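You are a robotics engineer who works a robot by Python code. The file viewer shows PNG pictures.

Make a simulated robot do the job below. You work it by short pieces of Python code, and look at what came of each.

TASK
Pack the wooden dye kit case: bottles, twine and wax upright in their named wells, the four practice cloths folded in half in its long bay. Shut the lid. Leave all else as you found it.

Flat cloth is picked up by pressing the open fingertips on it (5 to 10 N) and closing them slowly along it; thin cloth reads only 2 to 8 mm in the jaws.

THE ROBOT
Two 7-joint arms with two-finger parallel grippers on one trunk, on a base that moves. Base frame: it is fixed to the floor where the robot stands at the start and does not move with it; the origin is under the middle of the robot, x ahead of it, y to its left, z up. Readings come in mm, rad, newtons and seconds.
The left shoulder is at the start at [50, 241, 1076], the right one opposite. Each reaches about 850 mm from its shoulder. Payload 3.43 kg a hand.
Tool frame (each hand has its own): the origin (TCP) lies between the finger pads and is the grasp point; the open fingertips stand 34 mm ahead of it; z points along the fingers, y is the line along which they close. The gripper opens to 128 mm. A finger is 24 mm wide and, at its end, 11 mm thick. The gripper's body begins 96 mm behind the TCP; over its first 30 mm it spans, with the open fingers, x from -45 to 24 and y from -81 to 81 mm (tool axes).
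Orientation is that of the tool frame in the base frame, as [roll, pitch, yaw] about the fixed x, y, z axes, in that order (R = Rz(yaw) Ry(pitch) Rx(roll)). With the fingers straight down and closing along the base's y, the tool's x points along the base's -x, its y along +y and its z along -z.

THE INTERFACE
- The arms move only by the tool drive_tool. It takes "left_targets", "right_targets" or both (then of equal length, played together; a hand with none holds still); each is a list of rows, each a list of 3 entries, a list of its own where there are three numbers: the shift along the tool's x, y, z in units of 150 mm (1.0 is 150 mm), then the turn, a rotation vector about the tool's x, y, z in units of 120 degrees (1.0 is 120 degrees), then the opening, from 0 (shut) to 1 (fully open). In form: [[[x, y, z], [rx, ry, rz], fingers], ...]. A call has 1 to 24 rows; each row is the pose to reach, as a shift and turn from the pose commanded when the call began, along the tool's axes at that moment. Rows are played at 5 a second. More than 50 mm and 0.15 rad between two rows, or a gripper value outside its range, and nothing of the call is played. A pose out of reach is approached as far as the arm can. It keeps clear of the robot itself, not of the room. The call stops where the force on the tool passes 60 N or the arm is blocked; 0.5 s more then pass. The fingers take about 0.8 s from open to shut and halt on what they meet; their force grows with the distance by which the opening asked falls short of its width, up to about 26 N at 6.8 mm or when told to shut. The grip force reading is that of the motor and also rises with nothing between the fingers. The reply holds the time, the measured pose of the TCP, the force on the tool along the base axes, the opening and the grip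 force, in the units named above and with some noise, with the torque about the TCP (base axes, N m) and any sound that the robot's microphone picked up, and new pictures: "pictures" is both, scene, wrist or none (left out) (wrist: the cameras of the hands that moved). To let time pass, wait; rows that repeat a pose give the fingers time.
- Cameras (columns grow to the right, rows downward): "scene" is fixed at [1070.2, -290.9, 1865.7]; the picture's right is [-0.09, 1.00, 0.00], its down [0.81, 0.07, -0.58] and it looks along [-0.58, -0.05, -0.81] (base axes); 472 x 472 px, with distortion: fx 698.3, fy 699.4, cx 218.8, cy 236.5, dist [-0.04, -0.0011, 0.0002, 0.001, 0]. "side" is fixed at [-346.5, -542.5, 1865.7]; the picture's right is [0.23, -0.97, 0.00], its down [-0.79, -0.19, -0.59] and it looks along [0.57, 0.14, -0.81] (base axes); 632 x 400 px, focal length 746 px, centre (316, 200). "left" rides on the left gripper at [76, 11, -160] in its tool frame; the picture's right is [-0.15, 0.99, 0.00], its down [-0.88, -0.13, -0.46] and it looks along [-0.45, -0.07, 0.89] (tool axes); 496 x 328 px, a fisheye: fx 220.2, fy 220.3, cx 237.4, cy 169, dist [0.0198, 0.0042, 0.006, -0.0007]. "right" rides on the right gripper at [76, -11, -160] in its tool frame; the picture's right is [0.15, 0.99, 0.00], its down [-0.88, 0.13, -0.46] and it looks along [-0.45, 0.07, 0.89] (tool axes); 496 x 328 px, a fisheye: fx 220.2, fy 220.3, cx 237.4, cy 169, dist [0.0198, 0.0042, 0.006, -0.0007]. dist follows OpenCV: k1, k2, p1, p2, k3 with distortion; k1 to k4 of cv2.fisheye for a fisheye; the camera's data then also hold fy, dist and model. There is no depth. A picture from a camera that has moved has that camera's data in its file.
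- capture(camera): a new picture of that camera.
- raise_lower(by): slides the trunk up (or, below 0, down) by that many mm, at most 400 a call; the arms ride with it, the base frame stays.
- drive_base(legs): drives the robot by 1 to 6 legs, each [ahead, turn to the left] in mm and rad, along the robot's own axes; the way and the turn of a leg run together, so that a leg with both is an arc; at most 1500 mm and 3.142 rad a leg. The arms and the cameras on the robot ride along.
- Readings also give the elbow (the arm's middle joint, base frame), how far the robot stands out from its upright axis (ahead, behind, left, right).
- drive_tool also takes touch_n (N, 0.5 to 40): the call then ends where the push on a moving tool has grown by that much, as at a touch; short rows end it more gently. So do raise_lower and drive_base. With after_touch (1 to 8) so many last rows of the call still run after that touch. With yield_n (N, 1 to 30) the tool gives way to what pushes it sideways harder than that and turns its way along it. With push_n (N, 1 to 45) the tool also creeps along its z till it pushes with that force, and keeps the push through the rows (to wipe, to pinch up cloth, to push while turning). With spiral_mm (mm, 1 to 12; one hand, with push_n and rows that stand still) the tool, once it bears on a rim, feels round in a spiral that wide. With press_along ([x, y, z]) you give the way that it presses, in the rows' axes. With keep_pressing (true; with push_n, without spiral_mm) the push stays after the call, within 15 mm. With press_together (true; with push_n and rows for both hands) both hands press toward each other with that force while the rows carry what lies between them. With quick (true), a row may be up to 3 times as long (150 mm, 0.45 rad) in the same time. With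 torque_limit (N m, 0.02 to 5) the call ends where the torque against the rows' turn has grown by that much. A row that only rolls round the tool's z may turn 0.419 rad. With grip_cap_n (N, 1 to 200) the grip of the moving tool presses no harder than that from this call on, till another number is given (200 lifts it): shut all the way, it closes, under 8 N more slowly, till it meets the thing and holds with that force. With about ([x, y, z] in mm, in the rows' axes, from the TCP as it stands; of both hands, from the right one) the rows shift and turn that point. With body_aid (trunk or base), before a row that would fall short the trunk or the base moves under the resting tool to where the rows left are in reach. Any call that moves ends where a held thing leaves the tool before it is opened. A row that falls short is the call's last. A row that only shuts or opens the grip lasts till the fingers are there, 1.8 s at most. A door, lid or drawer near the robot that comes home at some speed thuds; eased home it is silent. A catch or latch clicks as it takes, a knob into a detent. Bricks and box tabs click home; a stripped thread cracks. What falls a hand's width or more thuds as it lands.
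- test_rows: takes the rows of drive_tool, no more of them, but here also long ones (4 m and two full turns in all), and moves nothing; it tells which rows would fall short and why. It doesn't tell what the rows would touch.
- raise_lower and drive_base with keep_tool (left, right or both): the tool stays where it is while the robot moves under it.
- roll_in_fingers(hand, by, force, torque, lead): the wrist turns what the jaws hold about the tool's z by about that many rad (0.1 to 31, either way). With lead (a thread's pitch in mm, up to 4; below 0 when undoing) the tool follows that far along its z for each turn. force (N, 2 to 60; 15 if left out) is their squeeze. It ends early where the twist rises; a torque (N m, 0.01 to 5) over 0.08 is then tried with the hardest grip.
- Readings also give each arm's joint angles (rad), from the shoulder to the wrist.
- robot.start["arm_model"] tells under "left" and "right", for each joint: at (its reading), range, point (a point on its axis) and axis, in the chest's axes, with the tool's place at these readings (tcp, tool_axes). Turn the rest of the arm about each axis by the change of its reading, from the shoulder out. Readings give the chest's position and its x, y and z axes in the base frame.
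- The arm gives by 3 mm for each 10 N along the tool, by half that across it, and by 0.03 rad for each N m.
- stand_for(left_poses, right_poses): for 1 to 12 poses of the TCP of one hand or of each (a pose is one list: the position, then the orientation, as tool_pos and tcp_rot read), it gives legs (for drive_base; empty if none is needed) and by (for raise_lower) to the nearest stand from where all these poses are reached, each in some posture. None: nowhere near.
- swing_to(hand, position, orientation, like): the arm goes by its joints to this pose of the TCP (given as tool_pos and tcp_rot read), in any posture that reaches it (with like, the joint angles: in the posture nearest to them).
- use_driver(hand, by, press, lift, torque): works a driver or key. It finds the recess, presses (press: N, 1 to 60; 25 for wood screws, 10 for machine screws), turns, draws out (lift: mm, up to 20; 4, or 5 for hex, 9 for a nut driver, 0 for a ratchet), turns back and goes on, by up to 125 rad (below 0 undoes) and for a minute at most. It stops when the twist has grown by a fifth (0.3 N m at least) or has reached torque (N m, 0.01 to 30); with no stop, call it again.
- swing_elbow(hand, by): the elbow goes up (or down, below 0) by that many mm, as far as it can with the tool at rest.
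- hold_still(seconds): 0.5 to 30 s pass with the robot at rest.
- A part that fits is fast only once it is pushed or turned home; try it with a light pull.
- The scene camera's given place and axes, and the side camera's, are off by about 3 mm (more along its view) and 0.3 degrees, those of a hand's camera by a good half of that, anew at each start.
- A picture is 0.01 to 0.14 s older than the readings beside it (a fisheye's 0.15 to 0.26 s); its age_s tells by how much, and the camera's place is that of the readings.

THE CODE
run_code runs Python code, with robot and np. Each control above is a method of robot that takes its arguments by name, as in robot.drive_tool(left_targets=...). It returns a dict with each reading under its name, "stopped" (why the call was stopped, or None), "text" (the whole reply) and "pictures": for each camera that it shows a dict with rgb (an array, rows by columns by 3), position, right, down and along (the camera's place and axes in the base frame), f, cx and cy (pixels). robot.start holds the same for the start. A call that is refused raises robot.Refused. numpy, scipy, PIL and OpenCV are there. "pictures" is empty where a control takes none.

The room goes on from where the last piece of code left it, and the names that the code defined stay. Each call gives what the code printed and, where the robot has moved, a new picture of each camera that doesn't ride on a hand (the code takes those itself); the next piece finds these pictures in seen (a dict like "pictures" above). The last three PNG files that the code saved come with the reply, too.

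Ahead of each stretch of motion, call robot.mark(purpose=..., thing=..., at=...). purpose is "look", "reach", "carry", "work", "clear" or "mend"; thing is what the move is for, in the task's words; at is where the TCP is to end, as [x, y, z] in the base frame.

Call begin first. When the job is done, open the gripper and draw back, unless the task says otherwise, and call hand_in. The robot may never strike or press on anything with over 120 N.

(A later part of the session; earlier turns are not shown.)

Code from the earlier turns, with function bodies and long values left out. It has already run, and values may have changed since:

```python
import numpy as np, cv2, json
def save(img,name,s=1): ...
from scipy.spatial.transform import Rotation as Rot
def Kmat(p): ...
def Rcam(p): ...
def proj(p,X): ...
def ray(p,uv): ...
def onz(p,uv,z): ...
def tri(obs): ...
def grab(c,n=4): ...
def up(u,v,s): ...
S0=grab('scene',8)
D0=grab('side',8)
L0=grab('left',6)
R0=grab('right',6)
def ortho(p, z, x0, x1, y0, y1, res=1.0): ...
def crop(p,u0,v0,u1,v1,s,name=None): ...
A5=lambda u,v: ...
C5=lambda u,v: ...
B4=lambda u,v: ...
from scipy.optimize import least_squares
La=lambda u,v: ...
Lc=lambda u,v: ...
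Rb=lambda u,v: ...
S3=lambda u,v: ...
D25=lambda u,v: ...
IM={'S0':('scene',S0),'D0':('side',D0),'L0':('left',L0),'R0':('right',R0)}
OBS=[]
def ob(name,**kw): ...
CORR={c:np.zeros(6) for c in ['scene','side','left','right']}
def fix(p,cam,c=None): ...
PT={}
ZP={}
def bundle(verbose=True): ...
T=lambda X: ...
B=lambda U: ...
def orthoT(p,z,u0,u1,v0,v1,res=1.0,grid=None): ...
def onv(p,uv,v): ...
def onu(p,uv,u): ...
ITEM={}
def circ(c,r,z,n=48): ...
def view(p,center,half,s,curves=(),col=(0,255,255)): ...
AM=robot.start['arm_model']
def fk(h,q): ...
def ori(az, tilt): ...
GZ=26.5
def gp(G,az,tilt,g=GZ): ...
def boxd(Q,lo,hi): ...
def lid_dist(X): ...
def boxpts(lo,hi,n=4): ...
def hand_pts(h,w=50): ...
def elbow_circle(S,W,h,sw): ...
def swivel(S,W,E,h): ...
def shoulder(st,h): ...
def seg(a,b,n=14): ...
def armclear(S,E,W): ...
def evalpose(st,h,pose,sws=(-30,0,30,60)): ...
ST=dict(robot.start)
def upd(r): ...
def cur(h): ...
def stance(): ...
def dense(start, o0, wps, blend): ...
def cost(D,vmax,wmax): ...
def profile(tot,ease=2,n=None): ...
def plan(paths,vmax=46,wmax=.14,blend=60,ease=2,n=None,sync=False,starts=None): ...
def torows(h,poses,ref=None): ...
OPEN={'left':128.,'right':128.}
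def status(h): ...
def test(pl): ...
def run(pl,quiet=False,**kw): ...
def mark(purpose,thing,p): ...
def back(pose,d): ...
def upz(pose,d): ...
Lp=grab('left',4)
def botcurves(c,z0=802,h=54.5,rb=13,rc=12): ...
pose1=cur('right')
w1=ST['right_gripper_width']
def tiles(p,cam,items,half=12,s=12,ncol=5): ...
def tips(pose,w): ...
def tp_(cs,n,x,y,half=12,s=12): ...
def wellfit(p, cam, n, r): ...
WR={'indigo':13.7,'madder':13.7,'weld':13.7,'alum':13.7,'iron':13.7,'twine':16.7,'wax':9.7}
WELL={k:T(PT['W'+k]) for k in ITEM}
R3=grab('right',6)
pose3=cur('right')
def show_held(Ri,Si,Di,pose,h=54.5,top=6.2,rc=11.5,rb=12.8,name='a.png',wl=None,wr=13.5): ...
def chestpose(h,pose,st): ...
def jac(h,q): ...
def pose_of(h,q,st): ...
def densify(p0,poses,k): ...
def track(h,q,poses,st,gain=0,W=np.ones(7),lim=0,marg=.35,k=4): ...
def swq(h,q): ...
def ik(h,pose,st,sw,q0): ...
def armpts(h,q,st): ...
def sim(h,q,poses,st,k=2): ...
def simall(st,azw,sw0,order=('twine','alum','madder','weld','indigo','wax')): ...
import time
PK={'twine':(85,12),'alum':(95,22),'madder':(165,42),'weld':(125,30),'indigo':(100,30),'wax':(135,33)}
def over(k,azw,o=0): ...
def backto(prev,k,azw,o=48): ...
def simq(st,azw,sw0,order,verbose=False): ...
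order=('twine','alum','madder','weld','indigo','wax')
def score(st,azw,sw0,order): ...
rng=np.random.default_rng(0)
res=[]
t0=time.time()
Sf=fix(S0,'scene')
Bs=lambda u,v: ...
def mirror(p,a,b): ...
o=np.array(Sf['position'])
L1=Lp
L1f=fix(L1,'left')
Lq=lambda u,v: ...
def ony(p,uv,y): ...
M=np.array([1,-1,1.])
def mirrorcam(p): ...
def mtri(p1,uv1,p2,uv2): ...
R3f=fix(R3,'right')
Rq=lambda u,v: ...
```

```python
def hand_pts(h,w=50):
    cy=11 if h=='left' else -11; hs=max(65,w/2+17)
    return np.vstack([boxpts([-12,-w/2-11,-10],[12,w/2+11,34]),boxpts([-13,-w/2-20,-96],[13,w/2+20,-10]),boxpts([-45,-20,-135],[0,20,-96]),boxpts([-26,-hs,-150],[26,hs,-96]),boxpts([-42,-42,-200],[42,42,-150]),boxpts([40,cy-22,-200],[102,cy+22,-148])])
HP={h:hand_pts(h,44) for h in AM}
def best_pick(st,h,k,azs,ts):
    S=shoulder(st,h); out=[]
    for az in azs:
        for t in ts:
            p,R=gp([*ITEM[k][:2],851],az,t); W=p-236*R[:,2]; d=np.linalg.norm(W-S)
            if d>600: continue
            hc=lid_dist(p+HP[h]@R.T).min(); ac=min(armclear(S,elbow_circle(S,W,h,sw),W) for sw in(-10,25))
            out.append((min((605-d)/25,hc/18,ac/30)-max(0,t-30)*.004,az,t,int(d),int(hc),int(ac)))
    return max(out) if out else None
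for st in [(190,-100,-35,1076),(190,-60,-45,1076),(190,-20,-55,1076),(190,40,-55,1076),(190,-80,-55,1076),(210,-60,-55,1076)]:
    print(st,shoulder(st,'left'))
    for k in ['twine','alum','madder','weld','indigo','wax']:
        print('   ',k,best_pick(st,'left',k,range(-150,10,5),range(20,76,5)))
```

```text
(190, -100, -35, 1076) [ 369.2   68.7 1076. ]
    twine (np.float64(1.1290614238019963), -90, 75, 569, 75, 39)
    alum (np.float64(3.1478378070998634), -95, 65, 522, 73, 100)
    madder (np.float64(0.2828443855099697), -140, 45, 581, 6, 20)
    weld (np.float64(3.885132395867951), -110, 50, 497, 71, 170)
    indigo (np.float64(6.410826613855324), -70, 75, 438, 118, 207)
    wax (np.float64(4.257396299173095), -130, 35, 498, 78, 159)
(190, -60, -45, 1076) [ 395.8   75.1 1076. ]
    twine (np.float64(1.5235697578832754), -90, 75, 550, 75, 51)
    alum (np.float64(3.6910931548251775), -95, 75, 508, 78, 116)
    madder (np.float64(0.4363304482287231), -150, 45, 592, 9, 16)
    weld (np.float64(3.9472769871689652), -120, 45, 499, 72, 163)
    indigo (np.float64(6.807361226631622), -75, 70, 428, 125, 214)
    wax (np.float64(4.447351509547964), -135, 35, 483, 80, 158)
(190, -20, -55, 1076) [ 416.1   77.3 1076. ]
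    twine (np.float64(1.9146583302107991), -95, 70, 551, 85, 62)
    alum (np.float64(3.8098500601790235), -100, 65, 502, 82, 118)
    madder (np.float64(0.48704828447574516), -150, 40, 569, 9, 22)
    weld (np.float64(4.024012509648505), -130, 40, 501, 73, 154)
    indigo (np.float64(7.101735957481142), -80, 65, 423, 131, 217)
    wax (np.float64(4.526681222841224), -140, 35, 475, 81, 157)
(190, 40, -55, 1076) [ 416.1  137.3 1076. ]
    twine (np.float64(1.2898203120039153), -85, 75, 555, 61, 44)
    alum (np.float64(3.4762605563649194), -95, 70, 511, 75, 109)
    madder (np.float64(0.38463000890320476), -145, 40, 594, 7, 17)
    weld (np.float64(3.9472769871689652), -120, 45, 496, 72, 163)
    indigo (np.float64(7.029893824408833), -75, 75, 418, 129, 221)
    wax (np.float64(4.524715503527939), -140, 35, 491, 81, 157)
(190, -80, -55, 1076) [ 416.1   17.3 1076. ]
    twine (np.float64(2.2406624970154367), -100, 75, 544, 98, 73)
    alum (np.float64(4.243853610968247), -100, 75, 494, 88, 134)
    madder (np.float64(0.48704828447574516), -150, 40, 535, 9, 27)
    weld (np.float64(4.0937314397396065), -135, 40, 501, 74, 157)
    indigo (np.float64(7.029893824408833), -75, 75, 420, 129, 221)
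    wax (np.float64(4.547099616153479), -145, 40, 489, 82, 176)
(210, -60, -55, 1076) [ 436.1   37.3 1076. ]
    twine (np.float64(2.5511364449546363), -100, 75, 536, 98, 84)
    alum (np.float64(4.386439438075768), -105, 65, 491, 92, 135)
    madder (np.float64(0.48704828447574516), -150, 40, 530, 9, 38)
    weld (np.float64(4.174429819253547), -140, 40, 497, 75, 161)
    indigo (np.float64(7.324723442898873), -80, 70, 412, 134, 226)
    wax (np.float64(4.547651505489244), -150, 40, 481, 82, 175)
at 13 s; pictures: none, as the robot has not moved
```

```python
ITEM['twine']=np.array([837,-467,810.])
HT={k:54.5 for k in ITEM}; HT['wax']=52.; HT['twine']=50.
RAD={k:12.8 for k in ITEM}; RAD['wax']=9; RAD['twine']=16
DONE={'iron'}
def case_dist(X):
    bx=[([386,-519.5,803],[394,-171,849.5]),([642,-519.5,803],[650.5,-171,849.5]),([386,-179.5,803],[650,-171,849.5]),([386,-519.5,803],[650,-511,849.5]),([465,-519,803],[471,-171,843.5]),([386,-519,803],[470,-171,833.5]),([386,-519,803],[650,-171,809]),([357,-545,775],[912,450,803])]
    return np.min([boxd(X,a,b) for a,b in bx],0)
def items_dist(X,skip,done):
    d=np.full(len(X),999.)
    for k in ITEM:
        if k in skip: continue
        c=WELL[k] if k in done else ITEM[k]; top=(809 if k in done else 803)+HT[k]
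        a=np.hypot(X[:,0]-c[0],X[:,1]-c[1])-RAD[k]; b=X[:,2]-top
        d=np.minimum(d,np.where((a>0)&(b>0),np.hypot(a,b),np.maximum(a,b)))
    return d
def fine_hand(h,w):
    f=[np.stack(np.meshgrid([-12,0,12],s*np.array([w/2,w/2+5,w/2+11]),np.arange(-10,34.1,4)),-1).reshape(-1,3) for s in(1,-1)]
    f+=[np.stack(np.meshgrid([-13,0,13],s*np.array([w/2,w/2+10,w/2+20]),np.arange(-96,-9,5)),-1).reshape(-1,3) for s in(1,-1)]
    hp=hand_pts(h,w); return np.vstack(f+[hp[hp[:,2]<=-96.01],hp[(hp[:,2]==-96)&(np.abs(hp[:,0])>13)]])
def clear(h,poses,skip,done,held=None):
    o=[999,999,999,999]
    for p,R,w in poses:
        X=p+fine_hand(h,max(w,2*RAD[held]-2 if held else 0))@R.T
        o[0]=min(o[0],lid_dist(X).min()); o[1]=min(o[1],case_dist(X).min()); o[2]=min(o[2],items_dist(X,skip,done).min())
        if held:
            G=p+GZ*R[:,2]; Y=np.vstack([T(circ(G,RAD[held],G[2]+6-z,12)) for z in(0,HT[held])])
            o[3]=min(o[3],lid_dist(Y).min(),items_dist(Y,skip,done).min())
    return 'lid %.0f case %.0f items %.0f held %.0f'%tuple(o)
PK={'wax':(-115,28,-100),'weld':(-115,30,-125),'alum':(-97,42,-125),'twine':(-92,60,-90),'madder':(-132,52,-135),'indigo':(-90,28,-150)}
OP={'wax':40,'weld':46,'alum':46,'twine':56,'madder':34,'indigo':46}
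def gz(k,well=False): return (809 if well else 803)+HT[k]-6
def carry_wp(k,o=0):
    az,t,azw=PK[k]; c=ITEM[k]; w=WELL[k]; zc=gz(k)+72; am=(az+azw)/2
    if k=='madder': wp=[(*gp([c[0]+14,c[1]+8,zc-18],az,t),o),(*gp([775,-270,zc],az,t),o),(*gp([775,-75,zc],az,t),o)]
    elif k in('alum','twine'): wp=[(*gp([c[0],c[1]+6,zc],az,t),o),(*gp([800,-75,zc],az,t),o)]
    elif k=='wax': wp=[(*gp([c[0]-10,c[1]+15,zc],az,t),o)]
    else: wp=[(*gp([c[0],c[1]+6,zc],az,t),o),(*gp([775,-85,zc],az,t),o)]
    wp+=[(*gp([610,-85 if t>35 else -95,zc],am,t),o),(*gp([w[0]+4,w[1]+4,zc+4],azw,t),o),(*gp([w[0],w[1],gz(k)+41],azw,t),o)]
    return wp,[30]+[80]*(len(wp)-3)+[28]
def reach_wp(prev,k):
    az,t,azw=PK[k]; c=ITEM[k]; o=OP[k]; wp=[]; zc=915
    if prev:
        w=WELL[prev]; _,t0,a0=PK[prev]; wp=[(*gp([w[0],w[1],900],a0,t0),min(o,2*RAD[prev]+10)),(*gp([610,-90,zc],(a0+az)/2,(t+t0)/2),o)]
    if k=='madder': wp+=[(*gp([780,-80,zc],az,t),o),(*gp([780,-290,905],az,t),o),(*gp([c[0]+22,c[1]+22,885],az,t),o)]
    elif k in('alum','twine'): wp+=[(*gp([800,-75,zc],az,t),o),(*gp([c[0],c[1]+15,890],az,t),o)]
    elif k=='wax': wp+=[(*gp([c[0],c[1],890],az,t),o)]
    else: wp+=[(*gp([770,-85,zc],az,t),o),(*gp([c[0],c[1],890],az,t),o)]
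    return wp,([25]+[80]*(len(wp)-2) if prev else [80]*(len(wp)-1))
def simL(st,order):
    h='left'; q=np.array(ST['left_joint angles']); prev=None; done=set(DONE)
    for k in order:
        az,t,azw=PK[k]
        wp,bl=reach_wp(prev,k); ps=plan({h:wp},blend=bl,starts={h:pose_of(h,q,st)})[h]
        ps+=plan({h:[(*gp([*ITEM[k][:2],gz(k)],az,t),OP[k])]},vmax=16,starts={h:ps[-1][:2]})[h]
        ps=[(p,R,OP[k] if i>1 else 32) for i,(p,R,o) in enumerate(ps)]
        Q,s=sim(h,q,ps,st); q=Q[-1]; print(' to  ',k,s,'|',clear(h,ps,{k,prev},done),np.round(q,1).tolist())
        wp,bl=carry_wp(k); ps=plan({h:wp},blend=bl,starts={h:pose_of(h,q,st)})[h]
        ps+=plan({h:[(*gp([*WELL[k][:2],gz(k,True)],azw,t),0)]},vmax=16,starts={h:ps[-1][:2]})[h]
        ps=[(p,R,0) for p,R,o in ps]
        Q,s=sim(h,q,ps,st); q=Q[-1]; print(' from',k,s,'|',clear(h,ps,{k},done,k),np.round(q,1).tolist()); prev=k; done.add(k)
ORDER=['wax','weld','alum','twine','madder','indigo']
for st in [(190,-56,-50,1077),(190,-100,-40,1077),(190,-100,-40,1130)]:
    print(st,shoulder(st,'left')); simL(st,ORDER)
```

```text
(190, -56, -50, 1077) [ 406.8   60.6 1077. ]
 to   wax n=13 arm 108 hand 35 lim 0.02(j6) sw -14..-1 end -1 err 0 | lid 35 case 34 items 27 held 999 [1.9, 1.6, -1.9, 1.8, -1.2, 1.3, -1.0]
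 from wax n=21 arm 27 hand 45 lim 0.07(j4) sw -15..19 end 19 err 0 | lid 45 case 4 items 38 held 25 [1.8, 0.2, -1.8, 1.7, -1.6, 0.9, 0.7]
 to   weld n=23 arm 32 hand 30 lim 0.05(j4) sw -16..19 end 6 err 0 | lid 30 case 14 items 25 held 999 [1.9, 1.3, -2.0, 1.6, -1.1, 1.2, -1.0]
 from weld n=20 arm 90 hand 29 lim 0.09(j4) sw -16..17 end 17 err 0 | lid 29 case 2 items 40 held 53 [2.0, 0.8, -2.0, 2.3, -1.5, 0.8, 0.2]
 to   alum n=23 arm 65 hand 48 lim 0.01(j4) sw -20..18 end 18 err 0 | lid 48 case 16 items 38 held 999 [1.8, 1.0, -2.1, 1.4, -0.8, 0.7, -0.8]
 from alum n=25 arm 63 hand 42 lim 0.04(j4) sw -25..24 end 24 err 0 | lid 42 case 3 items 4 held 15 [2.0, 0.8, -2.2, 2.3, -1.6, 0.4, 0.2]
 to   twine n=26 arm 38 hand 44 lim 0.00(j3) sw -27..27 end 26 err 21 | lid 44 case 16 items 13 held 999 [1.7, 0.8, -2.1, 1.1, -0.1, 0.4, -1.4]
 from twine n=29 arm 32 hand 45 lim 0.00(j3) sw -30..28 end 19 err 143 | lid 45 case -2 items 2 held 15 [1.7, 0.5, -2.1, 2.3, -2.9, 1.0, 1.8]
 to   madder n=26 arm 35 hand 8 lim 0.00(j3) sw -28..30 end 30 err 65 | lid 8 case -1 items 2 held 999 [1.8, 0.8, -2.3, 1.2, -0.2, 1.1, -1.7]
 from madder n=23 arm 60 hand 12 lim 0.07(j4) sw -18..29 end 17 err 0 | lid 12 case 5 items 9 held 21 [2.1, 1.2, -2.4, 2.4, -1.1, 0.4, -0.8]
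 to   indigo n=19 arm 66 hand 49 lim 0.03(j4) sw -24..15 end 8 err 0 | lid 49 case 15 items 15 held 999 [2.1, 1.4, -2.2, 1.5, -1.2, 1.1, -0.7]
 from indigo n=19 arm 93 hand 55 lim 0.08(j4) sw -21..18 end 18 err 0 | lid 56 case 1 items 7 held 22 [2.2, 1.0, -2.2, 2.4, -1.2, 0.9, -0.6]
(190, -100, -40, 1077) [ 383.2   52.5 1077. ]
 to   wax n=13 arm 116 hand 39 lim 0.03(j6) sw -11..4 end 4 err 0 | lid 39 case 34 items 27 held 999 [1.8, 1.4, -1.9, 1.7, -1.1, 1.3, -1.1]
 from wax n=21 arm 44 hand 45 lim 0.13(j4) sw -9..21 end 21 err 0 | lid 45 case 4 items 38 held 25 [1.9, 0.1, -1.8, 1.7, -1.6, 0.9, 0.6]
 to   weld n=23 arm 49 hand 30 lim 0.11(j4) sw -10..21 end 9 err 0 | lid 30 case 14 items 25 held 999 [1.8, 1.2, -1.9, 1.5, -1.0, 1.2, -1.1]
 from weld n=20 arm 91 hand 29 lim 0.14(j4) sw -9..18 end 18 err 0 | lid 29 case 2 items 40 held 53 [2.0, 0.7, -1.9, 2.3, -1.5, 0.8, 0.1]
 to   alum n=23 arm 64 hand 48 lim 0.07(j4) sw -12..17 end 17 err 0 | lid 48 case 16 items 38 held 999 [1.8, 0.8, -2.0, 1.3, -0.8, 0.8, -0.9]
 from alum n=25 arm 60 hand 42 lim 0.11(j4) sw -15..23 end 23 err 0 | lid 42 case 3 items 4 held 15 [2.0, 0.7, -2.1, 2.2, -1.4, 0.4, -0.0]
 to   twine n=26 arm 28 hand 44 lim 0.08(j4) sw -14..26 end 24 err 0 | lid 44 case 16 items 13 held 999 [1.6, 0.6, -2.0, 1.0, -0.1, 0.5, -1.4]
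 from twine n=29 arm 26 hand 45 lim 0.00(j4) sw -19..26 end 8 err 110 | lid 45 case -2 items 2 held 15 [1.6, 0.4, -1.9, 2.3, -2.9, 1.0, 1.5]
 to   madder n=26 arm 48 hand 8 lim 0.00(j3) sw -21..33 end 33 err 58 | lid 8 case -2 items 2 held 999 [1.8, 0.6, -2.3, 1.1, -0.1, 1.1, -1.7]
 from madder n=23 arm 49 hand 12 lim 0.12(j4) sw -7..32 end 20 err 0 | lid 12 case 5 items 9 held 21 [2.0, 1.1, -2.3, 2.4, -0.8, 0.4, -1.0]
 to   indigo n=19 arm 66 hand 49 lim 0.09(j4) sw -17..19 end 17 err 0 | lid 49 case 15 items 15 held 999 [2.1, 1.1, -2.2, 1.4, -1.0, 1.0, -0.8]
 from indigo n=19 arm 93 hand 55 lim 0.11(j4) sw -11..23 end 23 err 0 | lid 56 case 1 items 7 held 22 [2.2, 0.9, -2.2, 2.4, -1.0, 0.8, -0.7]
(190, -100, -40, 1130) [ 383.2   52.5 1130. ]
 to   wax n=14 arm 119 hand 40 lim 0.03(j6) sw -11..9 end 9 err 0 | lid 40 case 34 items 27 held 999 [1.8, 1.4, -1.9, 1.7, -1.1, 1.1, -1.2]
 from wax n=21 arm 42 hand 45 lim 0.09(j4) sw -4..17 end 17 err 0 | lid 45 case 4 items 38 held 25 [1.7, 0.1, -1.9, 1.7, -1.8, 0.9, 0.7]
 to   weld n=23 arm 47 hand 30 lim 0.08(j4) sw -5..17 end 14 err 0 | lid 30 case 14 items 25 held 999 [1.8, 1.1, -2.0, 1.5, -1.0, 1.1, -1.2]
 from weld n=20 arm 91 hand 29 lim 0.10(j4) sw -4..17 end 17 err 0 | lid 29 case 2 items 40 held 53 [1.8, 0.7, -2.0, 2.3, -1.7, 0.7, 0.2]
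 to   alum n=23 arm 61 hand 48 lim 0.05(j4) sw -6..22 end 22 err 0 | lid 48 case 16 items 38 held 999 [1.7, 0.8, -2.1, 1.2, -0.7, 0.7, -1.0]
 from alum n=25 arm 59 hand 42 lim 0.09(j4) sw -9..25 end 25 err 0 | lid 42 case 3 items 4 held 15 [1.9, 0.6, -2.2, 2.2, -1.7, 0.3, 0.1]
 to   twine n=26 arm 19 hand 44 lim 0.02(j3) sw -9..31 end 30 err 0 | lid 44 case 16 items 13 held 999 [1.5, 0.5, -2.1, 0.9, 0.1, 0.5, -1.6]
 from twine n=29 arm 19 hand 45 lim 0.00(j3) sw -13..32 end -13 err 90 | lid 45 case -2 items 2 held 15 [1.1, 0.5, -1.7, 2.2, -2.9, 1.0, 1.2]
 to   madder n=26 arm 49 hand 8 lim 0.00(j4) sw -13..22 end 22 err 8 | lid 8 case -10 items -10 held 999 [1.6, 0.7, -2.0, 1.0, -0.3, 1.1, -1.7]
 from madder n=23 arm 51 hand 12 lim 0.14(j4) sw 3..22 end 16 err 0 | lid 12 case 5 items 9 held 21 [1.7, 1.1, -2.2, 2.3, -1.1, 0.4, -1.0]
 to   indigo n=19 arm 66 hand 49 lim 0.12(j4) sw -7..16 end 16 err 0 | lid 49 case 15 items 15 held 999 [1.8, 1.2, -2.1, 1.4, -1.1, 1.0, -0.8]
 from indigo n=19 arm 93 hand 55 lim 0.10(j4) sw -6..17 end 17 err 0 | lid 56 case 1 items 7 held 22 [1.9, 0.9, -2.1, 2.4, -1.3, 0.8, -0.6]
at 13 s; pictures: none, as the robot has not moved
```

```python
p,R=cur('right')
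top=(p+np.array([-20,-15,105]),R)
mark('clear','iron bottle',top[0])
rows=[(p+[0,0,.6],R,36)]+plan({'right':[(p+[0,0,45],R,40),(*top,60)]},blend=25,vmax=32,ease=1)['right']
rows=[(a,b,max(o,36)) for a,b,o in rows]
r=run({'right':rows})
def legs_end(st,legs):
    u,v,h=st[0],st[1],np.radians(st[2])
    for d,a in legs:
        ch=d*np.sinc(a/2/np.pi); u+=ch*np.cos(h+a/2); v+=ch*np.sin(h+a/2); h+=a
    return np.array([u,v,np.degrees(h)])
st=stance(); goal=np.array([178,-100,-44.])
a2=np.radians(-12); a1=np.radians(goal[2]-st[2])-a2
s=least_squares(lambda x:legs_end(st,[(x[0],a1),(x[1],a2)])[:2]-goal[:2],[50,170]); legs=[[float(s.x[0]),float(a1)],[float(s.x[1]),float(a2)]]
print(legs,legs_end(st,legs))
S5=grab('scene',3); q=fix(S5,'scene'); save(view(q,proj(q,B([*WELL['iron'][:2],845]))[0],40,8),'a.png')
```

```text
t 15.3 stopped: None | stance [   0.     0.    16.9 1077.2]
right tcp [ 411.9 -410.4  984.3] G [ 422.8 -407.6  960.3] F [0.4 3.1 1.3] w 59.6 grip 0.1 
    q [-0.81, 1.08, 1.57, 2.18, -1.54, 1.9, 0.15] elbow [ 112.7 -514.5  989. ] swivel -39 reach 319 armclear 346
    err [ 0.6 -0.4 -1.8] [-0.1, -0.03, 0.35]
   >> ["right joints allow a turn about the tool's z of: [2.793, -3.142]"]
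[[62.604137442440624, -0.8540479183658047], [149.77066667879947, -0.20943951023931956]] [ 178. -100.  -44.]
at 15 s; pictures: scene, side, a.png
```

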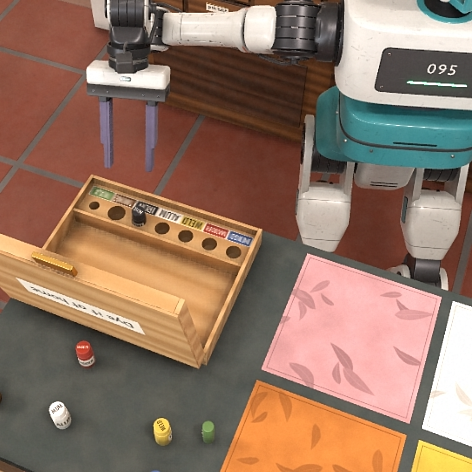

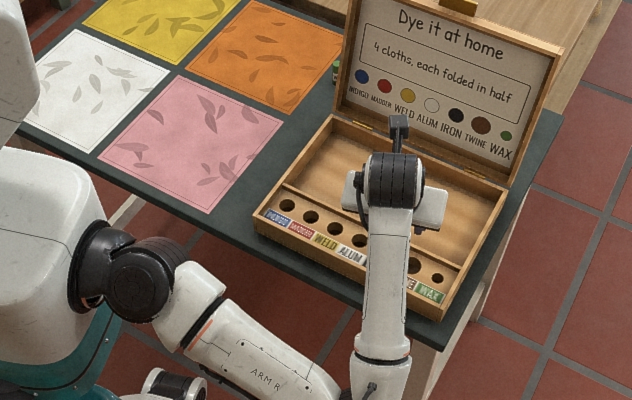

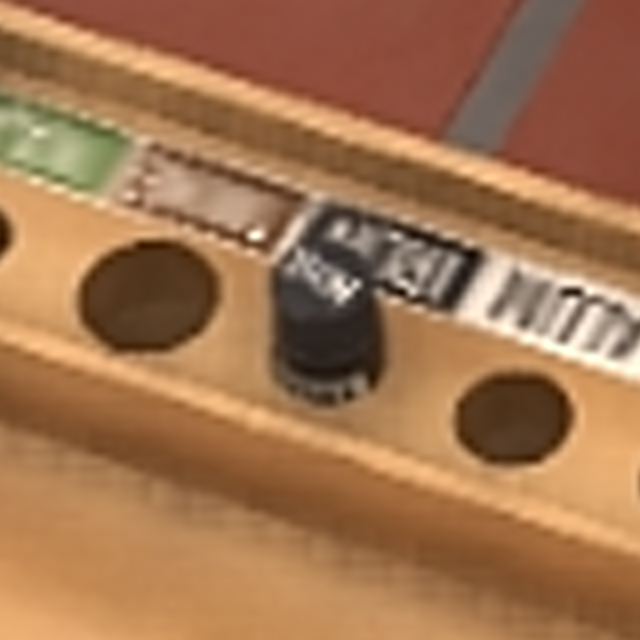

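```python
def sweep(legs,extra=None):
    st=stance(); Rc0=Rot.from_euler('z',st[2],degrees=True).as_matrix(); o0=np.array([st[0],st[1],0]); out={}
    sts=[]
    for i,(d,a) in enumerate(legs):
        for t in np.linspace(0,1,15): sts.append(legs_end(st,legs[:i]+[[d*t,a*t]]))
    for h in AM:
        p,R=cur(h); S=shoulder(st,h); E=T(ST[h+'_elbow']); W=p-236*R[:,2]
        H=(p+hand_pts(h,OPEN[h])@R.T-o0)@Rc0; A=(np.array([S,E,W])-o0)@Rc0; m=[999,999,999]
        for s in sts:
            Rc=Rot.from_euler('z',s[2],degrees=True).as_matrix(); o=np.array([s[0],s[1],0]); X=H@Rc.T+o
            m=np.minimum(m,[lid_dist(X).min(),min(case_dist(X).min(),items_dist(X,set(),DONE).min()),armclear(*(A@Rc.T+o))])
        out[h]=m.round()
    body=np.array([[140,-85],[140,85],[122,127],[122,-127],[80,145],[80,-145],[16,170],[16,-170],[-150,170],[-150,-170]]); mu=0
    for s in sts: mu=max(mu,(s[0]+body[:,0]*np.cos(np.radians(s[2]))-body[:,1]*np.sin(np.radians(s[2]))).max())
    print('sweep (hand-lid, hand-other, arm-lid)',out,'body reaches u=%.0f'%mu,'end',sts[-1]); return out
def drive(legs,**kw):
    r=upd(robot.drive_base(legs=legs,**kw)); print('t',r['clock'],'stopped:',r['stopped'],'| stance',np.round(stance(),1),'stands out',ST['stands out'])
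    ex=[l for l in r['text'].split('\n') if not l.startswith(('left','right','clock','trunk','robot x','stands','chest'))]
    if ex: print('   >>',ex)
    return r
o=sweep(legs)
if min(o['left'].min(),o['right'].min())>30:
    mark('reach','wax',gp([*ITEM['wax'][:2],gz('wax')],*PK['wax'][:2])[0])
    drive(legs); status('left'); status('right')
    L5=grab('left',4); pose5=cur('left'); save(L5['rgb'],'a.png',2.5)
```

```text
sweep (hand-lid, hand-other, arm-lid) {'left': array([ 84., 183., 189.]), 'right': array([225.,  87., 346.])} body reaches u=354 end [ 178. -100.  -44.]
t 23.3 stopped: stopped in leg 2: the robot was blocked (the scanner: something stands in the base's way); the commanded pose is now the measured one | stance [ 160.   -77.5  -40.2 1077.2] stands out [340.0, 280.0, 590.0, 580.0]
   >> ['stops so far: 1', "stopped in leg 2: the robot was blocked (the scanner: something stands in the base's way); the commanded pose is now the measured one"]
left tcp [ 559.7  -22.5 1059.7] G [ 559.7  -22.5 1033.2] F [-0.2 -0.2  0. ] w 100.0 grip 0.0 
    q [2.34, 1.25, -1.56, 2.19, -0.9, 2.0, -0.48] elbow [ 602.9  241.1 1158. ] swivel -11 reach 316 armclear 223
right tcp [  39.2 -646.   984.3] G [  47.6 -653.6  960.3] F [ 1.9 -0.6  0. ] w 59.6 grip 0.0 
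    q [-0.8, 1.08, 1.57, 2.18, -1.54, 1.9, 0.15] elbow [-209.5 -451.6  989. ] swivel -39 reach 319 armclear 594
at 23 s; pictures: scene, side, a.png
```

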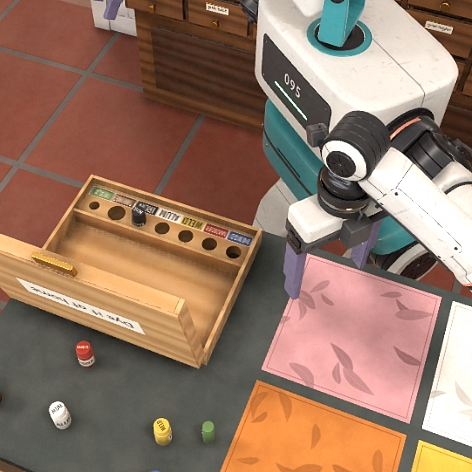

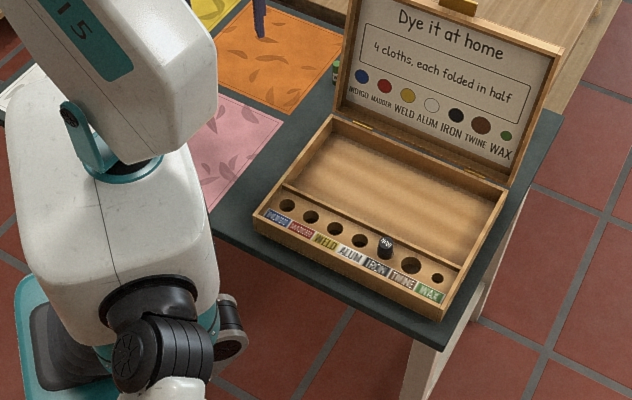

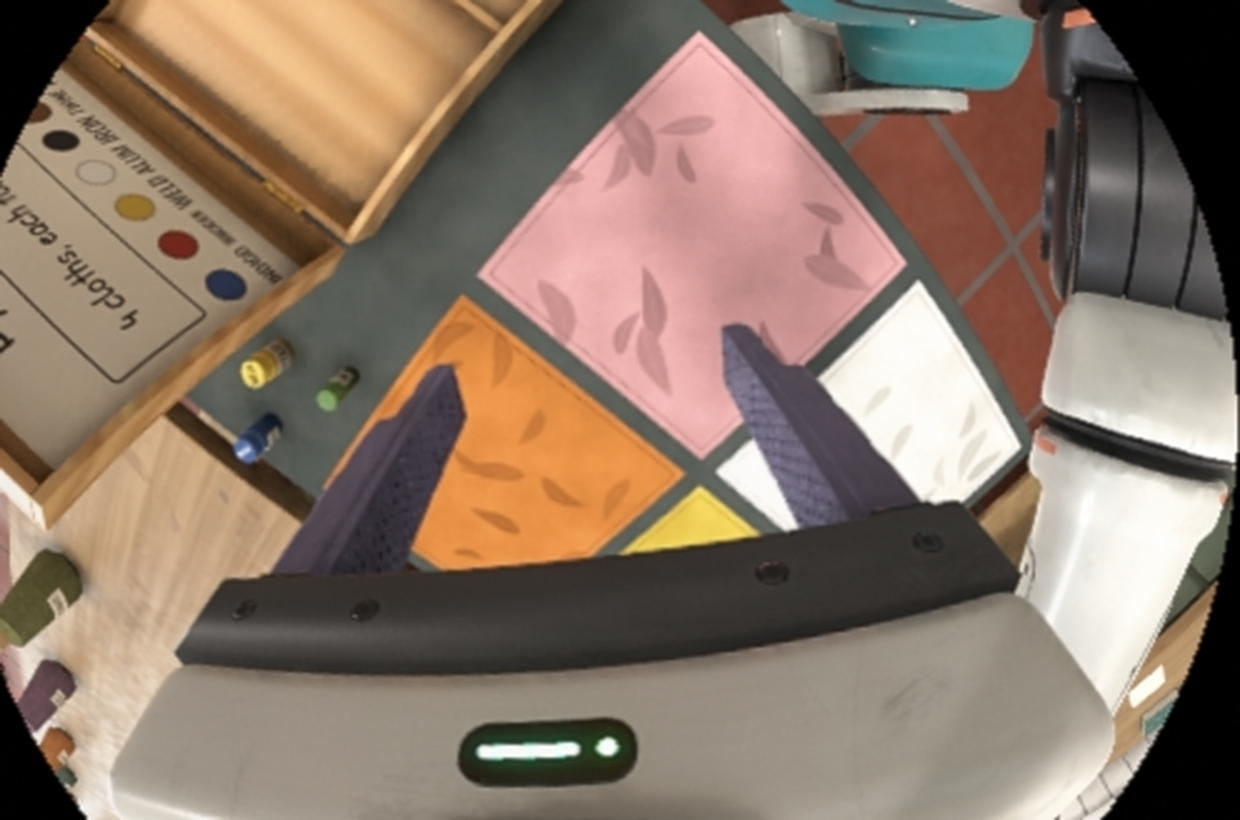

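```python
it={k:PT[k] for k in ['pNR','pFR','oNR','pFL','oNL','wFR','yNR','pNL','wNR']}
it['wax']=B([*ITEM['wax'][:2],855]); it['weld']=B([*ITEM['weld'][:2],857.5]); it['indigo']=B([*ITEM['indigo'][:2],857.5])
it.update({k:v for k,v in tips(pose5,100).items() if k.startswith('tip+1')})
im,cs5=tiles(L5,'left',it); save(im,'a.png')
st=stance(); print(st,shoulder(st,'left'), ST['robot x, y, heading'])
ORDER=['wax','weld','alum','madder','indigo','twine']
simL(st,ORDER)
```

```text
(np.float64(159.99702828828964), np.float64(-77.45767191774004), np.float64(-40.15207825557846), np.float64(1077.2)) [ 353.6   74.5 1077.2] [129.0, -120.5, -0.994]
 to   wax n=13 arm 118 hand 42 lim 0.03(j6) sw -11..5 end 5 err 0 | lid 42 case 34 items 27 held 999 [1.8, 1.3, -1.8, 1.5, -1.1, 1.3, -1.1]
 from wax n=21 arm 73 hand 45 lim 0.26(j4) sw -6..20 end 20 err 0 | lid 45 case 4 items 38 held 25 [1.8, 0.1, -1.8, 1.6, -1.5, 0.9, 0.5]
 to   weld n=23 arm 77 hand 30 lim 0.24(j4) sw -7..20 end 9 err 0 | lid 30 case 14 items 25 held 999 [1.8, 1.0, -1.9, 1.3, -1.0, 1.2, -1.2]
 from weld n=20 arm 91 hand 29 lim 0.27(j4) sw -6..16 end 16 err 0 | lid 29 case 2 items 40 held 53 [1.9, 0.7, -1.9, 2.2, -1.4, 0.8, -0.1]
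 to   alum n=23 arm 57 hand 48 lim 0.20(j4) sw -8..15 end 15 err 0 | lid 48 case 16 items 38 held 999 [1.7, 0.7, -1.9, 1.0, -0.8, 0.9, -1.0]
 from alum n=25 arm 53 hand 42 lim 0.24(j4) sw -9..19 end 19 err 0 | lid 42 case 3 items 4 held 15 [1.9, 0.7, -2.0, 2.1, -1.3, 0.5, -0.3]
 to   madder n=24 arm 40 hand 8 lim 0.32(j4) sw -1..18 end 16 err 0 | lid 8 case 15 items 13 held 999 [1.6, 0.6, -1.9, 0.8, -0.4, 1.3, -1.6]
 from madder n=23 arm 41 hand 12 lim 0.25(j4) sw -0..16 end 12 err 0 | lid 12 case 5 items 9 held 21 [1.8, 1.1, -2.0, 2.2, -0.9, 0.6, -1.0]
 to   indigo n=19 arm 66 hand 49 lim 0.23(j4) sw -8..11 end 11 err 0 | lid 49 case 15 items 15 held 999 [1.8, 1.1, -1.9, 1.2, -1.0, 1.1, -0.8]
 from indigo n=19 arm 93 hand 55 lim 0.24(j4) sw -6..13 end 13 err 0 | lid 56 case 1 items 7 held 22 [1.9, 0.9, -1.9, 2.3, -1.1, 1.0, -0.8]
 to   twine n=24 arm 8 hand 48 lim 0.24(j4) sw -5..20 end 19 err 0 | lid 48 case 11 items 9 held 999 [1.5, 0.4, -1.9, 0.6, -0.2, 0.7, -1.4]
 from twine n=29 arm 9 hand 45 lim 0.00(j4) sw -9..21 end 1 err 37 | lid 45 case -2 items 2 held 15 [1.4, 0.5, -1.8, 2.2, -2.8, 0.9, 1.3]
at 23 s; pictures: a.png
```

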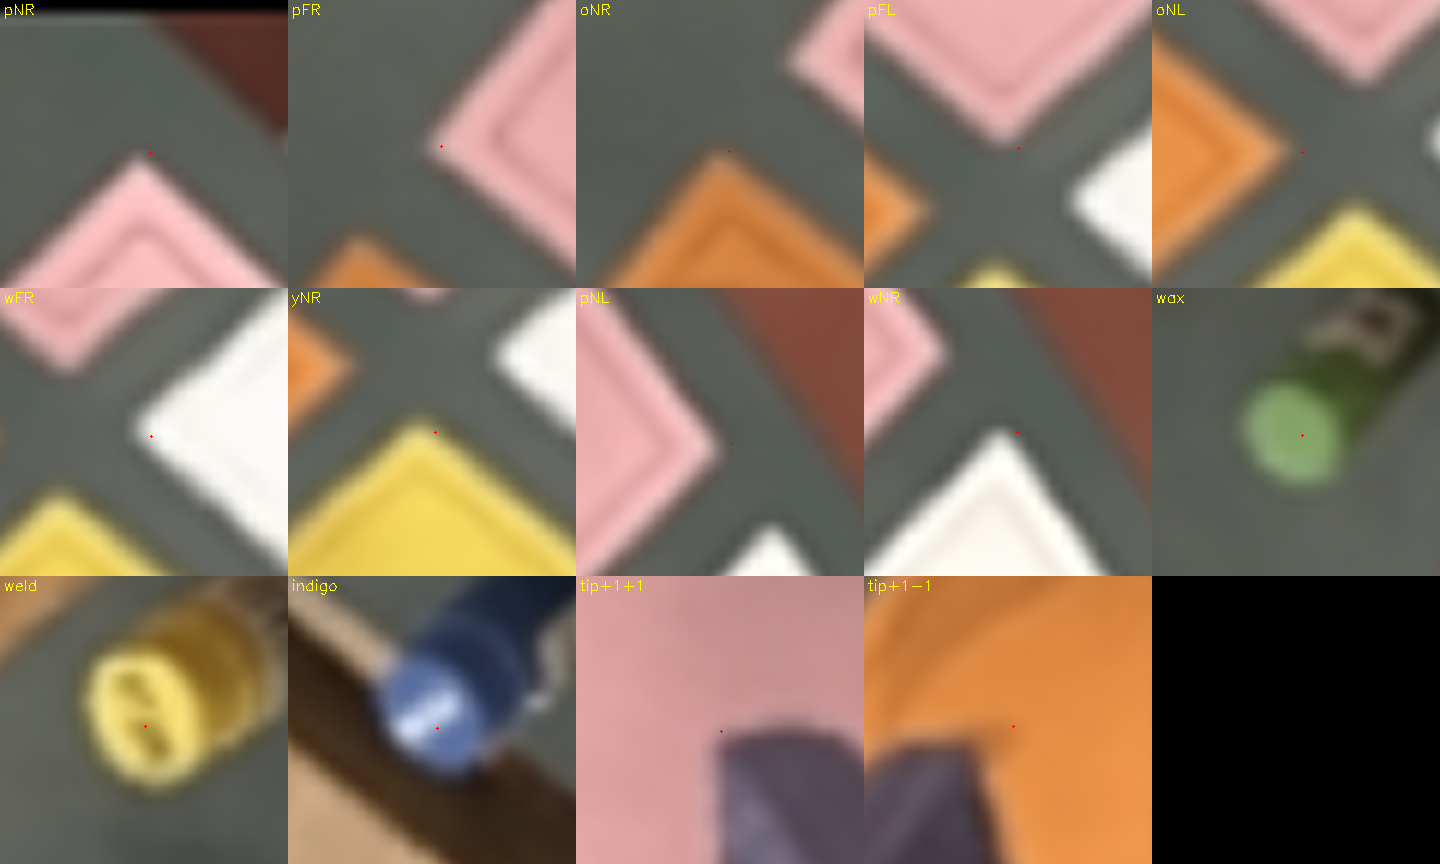

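```python
IM['L5']=('left',L5); IM['R3']=('right',R3)
for n,(x,y) in {'pNR':(138,153),'pFR':(422,146),'oNR':(718,149),'pFL':(1003,149),'oNL':(1291,149),'wFR':(131,428),'yNR':(419,414),'pNL':(721,450),'wNR':(1000,424)}.items(): ob(n,L5=tp_(cs5,n,x,y))
ob('Iwax',L5=tp_(cs5,'wax',1291,434),S0=C5(1042,531),D0=B4(388,254)); ob('Iweld',L5=tp_(cs5,'weld',141,716),S0=C5(807,526))
for n in ['indigo','madder','weld','alum','wax']: ob('W'+n,R3=wellfit(R3,'right',n,WR[n])[4])
ob('pNR',R3=up(111,304,2.5))
# sightings of the tool itself: (image, tool pose, point in tool axes, pixel); mostly sideways evidence
TOOLOBS=[('R1',pose1,[12,0,34],(np.array([267.8,138.8])+[208.3,130.2])/2,[(12,w1/2,34),(12,-w1/2,34)]),
         ('L5',pose5,[12,0,34],(tp_(cs5,'tip+1+1',716,735)+tp_(cs5,'tip+1-1',976,738))/2,[(12,50,34),(12,-50,34)]),
         ('R3',pose3,None,np.array([236.85,147.7]),[tuple(np.array([0,0,GZ])+pose3[1].T@[0,0,6.2])])]
def bundle(verbose=True):
    names=sorted({o[0] for o in OBS}); cams=['scene','side','left','right']; him=[k for k,(c,p) in IM.items() if c in('left','right')]
    X0=[]
    for n in names:
        oo=[(IM[i][1],uv) for m,i,uv in OBS if m==n]
        X0.append(PT[n] if n in PT else (tri(oo)[0] if len(oo)>1 else onz(*oo[0],ZP[n][0])))
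    nh=6*len(him); x0=np.concatenate([np.concatenate([CORR[c] for c in cams]),np.zeros(nh),np.ravel(X0)])
    byim={i:[(names.index(n),uv) for n,j,uv in OBS if j==i] for i in IM}
    def res(x):
        cs={c:x[6*i:6*i+6] for i,c in enumerate(cams)}; e=dict(zip(him,x[24:24+nh].reshape(-1,6))); X=x[24+nh:].reshape(-1,3); r=[]
        for k,(c,p) in IM.items():
            if byim[k]: r.append(((proj(fix(p,c,cs[c]+e.get(k,0)),X[[a for a,b in byim[k]]])-np.array([b for a,b in byim[k]]))/.3).ravel())
        for k,ps,_,uv,tps in TOOLOBS:
            c,p=IM[k]; q=fix(p,c,cs[c]); d=proj(q,B(ps[0]+np.array(tps)@ps[1].T)).mean(0)-uv
            l=np.diff(proj(q,B(ps[0]+(np.mean(tps,0)+np.array([[0,-5,0],[0,5,0]]))@ps[1].T)),axis=0)[0]; l/=np.linalg.norm(l)
            r.append([d@l/.3,(d[1]*l[0]-d[0]*l[1])/1.2])
        for c in cams: r.append(cs[c]/((1 if c in('scene','side') else .55)*np.array([2.5,2.5,4,.25,.25,.25])))
        for k in him: r.append(e[k]/np.array([.6,.6,.6,.08,.08,.08]))
        r.append([(X[names.index(n)][2]-z)/s for n,(z,s) in ZP.items() if n in names])
        g=[X[i][2] for i,n in enumerate(names) if n[0] in 'powy' and n[1] in 'NF']; r.append((np.array(g)-np.mean(g))/.3)
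        g=[X[i][2] for i,n in enumerate(names) if n[0]=='W']; r.append((np.array(g)-np.mean(g))/.2)
        return np.concatenate(r)
    s=least_squares(res,x0,loss='soft_l1',max_nfev=60)
    for i,c in enumerate(cams): CORR[c]=s.x[6*i:6*i+6]
    PT.update(zip(names,s.x[24+nh:].reshape(-1,3)))
    r=res(s.x); print('rms px',np.sqrt((r[:2*len(OBS)]**2).mean())*.3,'tool',np.round(r[2*len(OBS):2*len(OBS)+2*len(TOOLOBS)],1))
    for c in cams: print(c,np.round(CORR[c],2).tolist())
    for k,e in zip(him,s.x[24:24+nh].reshape(-1,6)): print('  ',k,np.round(e,2).tolist())
bundle()
for n,X in PT.items(): print(n,T(X),end='; ')
Sf=fix(S0,'scene'); L5f=fix(L5,'left')
print()
for k,a in [('madder',A5(417,933)),('alum',C5(283,442)),('weld',C5(807,526))]: print(k,T(onz(Sf,a,PT['iron'][2])))
print('indigo',T(onz(L5f,tp_(cs5,'indigo',431,714),PT['iron'][2])))
```

```text
rms px 0.22109552036848354 tool [-1.1 -0.8  0.1 -0.7 -0.1  0.4]
scene [1.56, 1.1, -1.18, 0.19, -0.21, -0.12]
side [1.31, 0.15, -2.91, -0.0, -0.02, 0.1]
left [1.98, -1.07, 0.27, 0.03, -0.08, 0.09]
right [1.17, 1.1, 3.27, -0.02, 0.04, -0.14]
   L0 [-0.05, -0.27, 0.0, -0.04, 0.03, 0.01]
   R0 [0.82, 0.4, -0.15, 0.03, -0.01, -0.06]
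   R1 [0.74, -0.24, 0.03, -0.07, -0.02, -0.0]
   L5 [0.22, 0.31, 0.05, 0.08, -0.05, 0.02]
   R3 [0.29, 0.33, 0.35, 0.03, -0.02, 0.01]
Walum [ 442.8 -344.9  830.8]; Windigo [ 442.9 -203.8  830.9]; Wiron [ 442.7 -392.   830.8]; Wmadder [ 442.7 -250.9  830.8]; Wtwine [ 442.6 -439.   830.8]; Wwax [ 442.8 -486.1  830.8]; Wweld [ 442.7 -297.8  830.8]; cBR [ 652.3 -520.   847.2]; cFL [ 387.1 -170.3  846.2]; cFR [ 387.1 -519.   846.7]; handleR [ 731.5 -372.  1132. ]; iron [ 538.4 -119.6  855.3]; oNL [644.7 166.3 801.6]; oNR [644.7 -83.5 801.4]; pFL [625.8 167.  801.6]; pFR [625.4 -83.4 801.6]; pNL [375.3 166.4 801.5]; pNR [375.2 -83.3 801.6]; wFR [625.9 186.6 801.5]; wNL [374.8 435.4 801.6]; wNR [375.5 186.3 801.6]; yNR [645.8 186.7 801.4]; Iwax [ 765.7 -118.9  854.4]; Iweld [ 790.9 -184.6  854.6]; 
madder [ 720.  -354.8  855.3]
alum [ 827.5 -343.1  855.3]
weld [ 791.1 -184.5  855.3]
indigo [ 864.2 -160.9  855.3]
at 23 s; pictures: none, as the robot has not moved
```

```python
WELL={k:T(PT['W'+k]) for k in ITEM}
ITEM.update(wax=np.array([765.7,-118.9,854.4]),weld=np.array([791,-184.6,855]),madder=np.array([720,-354.8,855]),alum=np.array([827.5,-343.1,855]),indigo=np.array([864.5,-160.5,855]))
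HT={k:53.3 for k in ITEM}; HT['wax']=52.5; HT['twine']=50
def go(h,wp,bl,label='',**kw):
    ps=plan({h:wp},blend=bl,**kw)[h]
    return ps
def check(h,ps,skip,held=None):
    Q,s=sim(h,np.array(ST[h+'_joint angles']),ps,stance()); print(s,'|',clear(h,ps,skip,DONE,held),np.round(Q[-1],2).tolist())
    t=robot.test_rows(**{h+'_targets':torows(h,ps[:24])})['text']; print(t[:500]); return 'every row is in reach' in t
k='wax'; az,t,azw=PK[k]
wp,bl=reach_wp(None,k); ps=go('left',wp,bl,vmax=36)
if check('left',ps,{k}):
    mark('reach','wax',gp([*ITEM[k][:2],gz(k)],az,t)[0])
    r=run({'left':ps})
def look(k,rc=11.5,rb=12.6,half=40,s=10,name='a.png'):
    p=grab('left',5); q=fix(p,'left'); c=ITEM[k]
    im=view(q,proj(q,B([c[0],c[1],840]))[0],half,s,[circ(c,rc,c[2]),circ(c,rb,801)])
    full=cv2.resize(p['rgb'],None,fx=im.shape[1]/496,fy=im.shape[1]/496,interpolation=cv2.INTER_CUBIC)
    save(np.vstack([im,full]),name); return p,np.round(proj(q,B([c[0],c[1],840]))[0]).astype(int)
L6,c6=look('wax',8.7,8.7); pose6=cur('left')
```

```text
n=10 arm 120 hand 43 lim 0.02(j6) sw -11..2 end 2 err 0 | lid 43 case 75 items 42 held 999 [1.87, 1.25, -1.81, 1.5, -1.05, 1.38, -1.1]
every row is in reach
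t 26.2 stopped: None | stance [ 160.   -77.6  -40.2 1076.3]
left tcp [ 770.7 -107.6  913.3] G [ 765.3 -118.9  889.9] F [-0.4  0.4 -0.3] w 39.1 grip 0.1 
    q [1.84, 1.25, -1.78, 1.5, -1.06, 1.4, -1.1] elbow [ 625.2  222.8 1103. ] swivel 1 reach 474 armclear 132
    err [-0.3  0.  -0.1] [-0.14, 0.15, -0.12]
   >> ["left joints allow a turn about the tool's z of: [1.92, -4.189]", 'stops so far: 1']
at 26 s; pictures: scene, side, a.png
```

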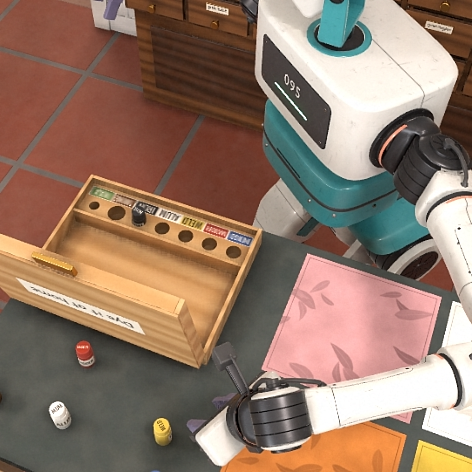

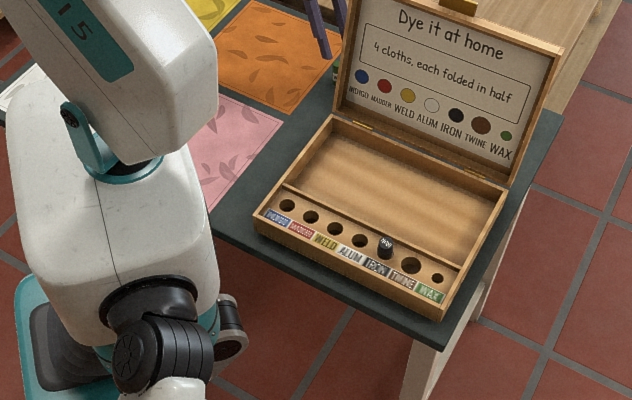

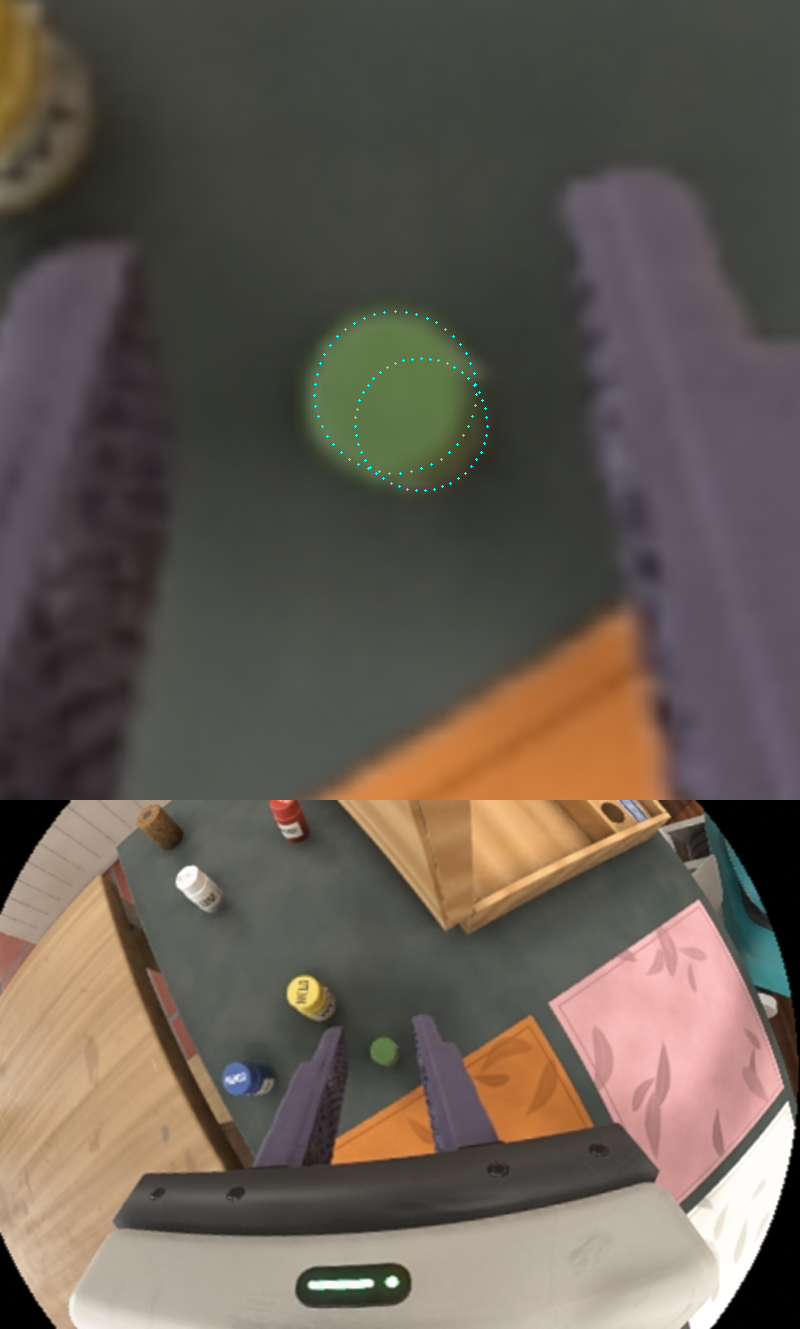

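```python
q=fix(L6,'left'); ims=[]
for n,rc,rb in [('twine',15.7,15.7),('alum',11.5,12.6),('madder',11.5,12.6),('weld',11.5,12.6),('indigo',11.5,12.6)]:
    c=ITEM[n]; top=852 if n=='twine' else 855
    ims.append(view(q,proj(q,B([c[0],c[1],830]))[0],22,10,[circ(c,rc,top),circ(c,rb,801)])); print(n,np.round(proj(q,B([c[0],c[1],830]))[0]))
ims.append(view(fix(S0,'scene'),[5,395],22,10,[circ(ITEM['twine'],15.7,852),circ(ITEM['twine'],15.7,801)]))
save(np.vstack([np.hstack(ims[:3]),np.hstack(ims[3:])]),'b.png')
def frompix(p,c,x,y,z,half=40,s=10): return T(onz(fix(p,'left'),[c[0]-half+(x+.5)/s-.5,c[1]-half+(y+.5)/s-.5],z))
c=frompix(L6,c6,386,392,854.4); print(c); ITEM['wax']=c
def grip(k,cap,zg=None,o=None):
    az,t,azw=PK[k]; g=gp([*ITEM[k][:2],zg or gz(k)],az,t); o=o or 2*RAD[k]+12
    ps=plan({'left':[(*g,o)]},vmax=16,ease=1)['left']; ps.append((*g,0))
    print(clear('left',ps[:-1],{k},DONE))
    return run({'left':ps},grip_cap_n=cap)
r=grip('wax',9)
L7=grab('left',4); pose7=cur('left'); c=pose7[0]+GZ*pose7[1][:,2]
save(view(fix(L7,'left'),[236,155],25,12,[circ(c,8.7,854.4)]),'a.png')
```

```text
twine [99. 16.]
alum [124.  55.]
madder [181.  11.]
weld [194. 123.]
indigo [156. 171.]
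[ 766.5 -119.4  854.4]
lid 57 case 34 items 29 held 999
t 28.5 stopped: None | stance [ 160.   -77.5  -40.2 1076.3]
left tcp [ 771.8 -107.8  872.5] G [ 766.6 -119.1  849.1] F [-0.   0.7 -0.4] w 17.2 grip 7.3 
    q [1.76, 1.26, -1.8, 1.51, -1.07, 1.3, -1.13] elbow [ 625.9  224.  1093. ] swivel 4 reach 472 armclear 132
    err [-0.   0.3 -0.4] [0.08, -0.06, 0.22]
   >> ["left joints allow a turn about the tool's z of: [1.92, -4.189]", 'stops so far: 1']
at 29 s; pictures: scene, side, b.png, a.png
```

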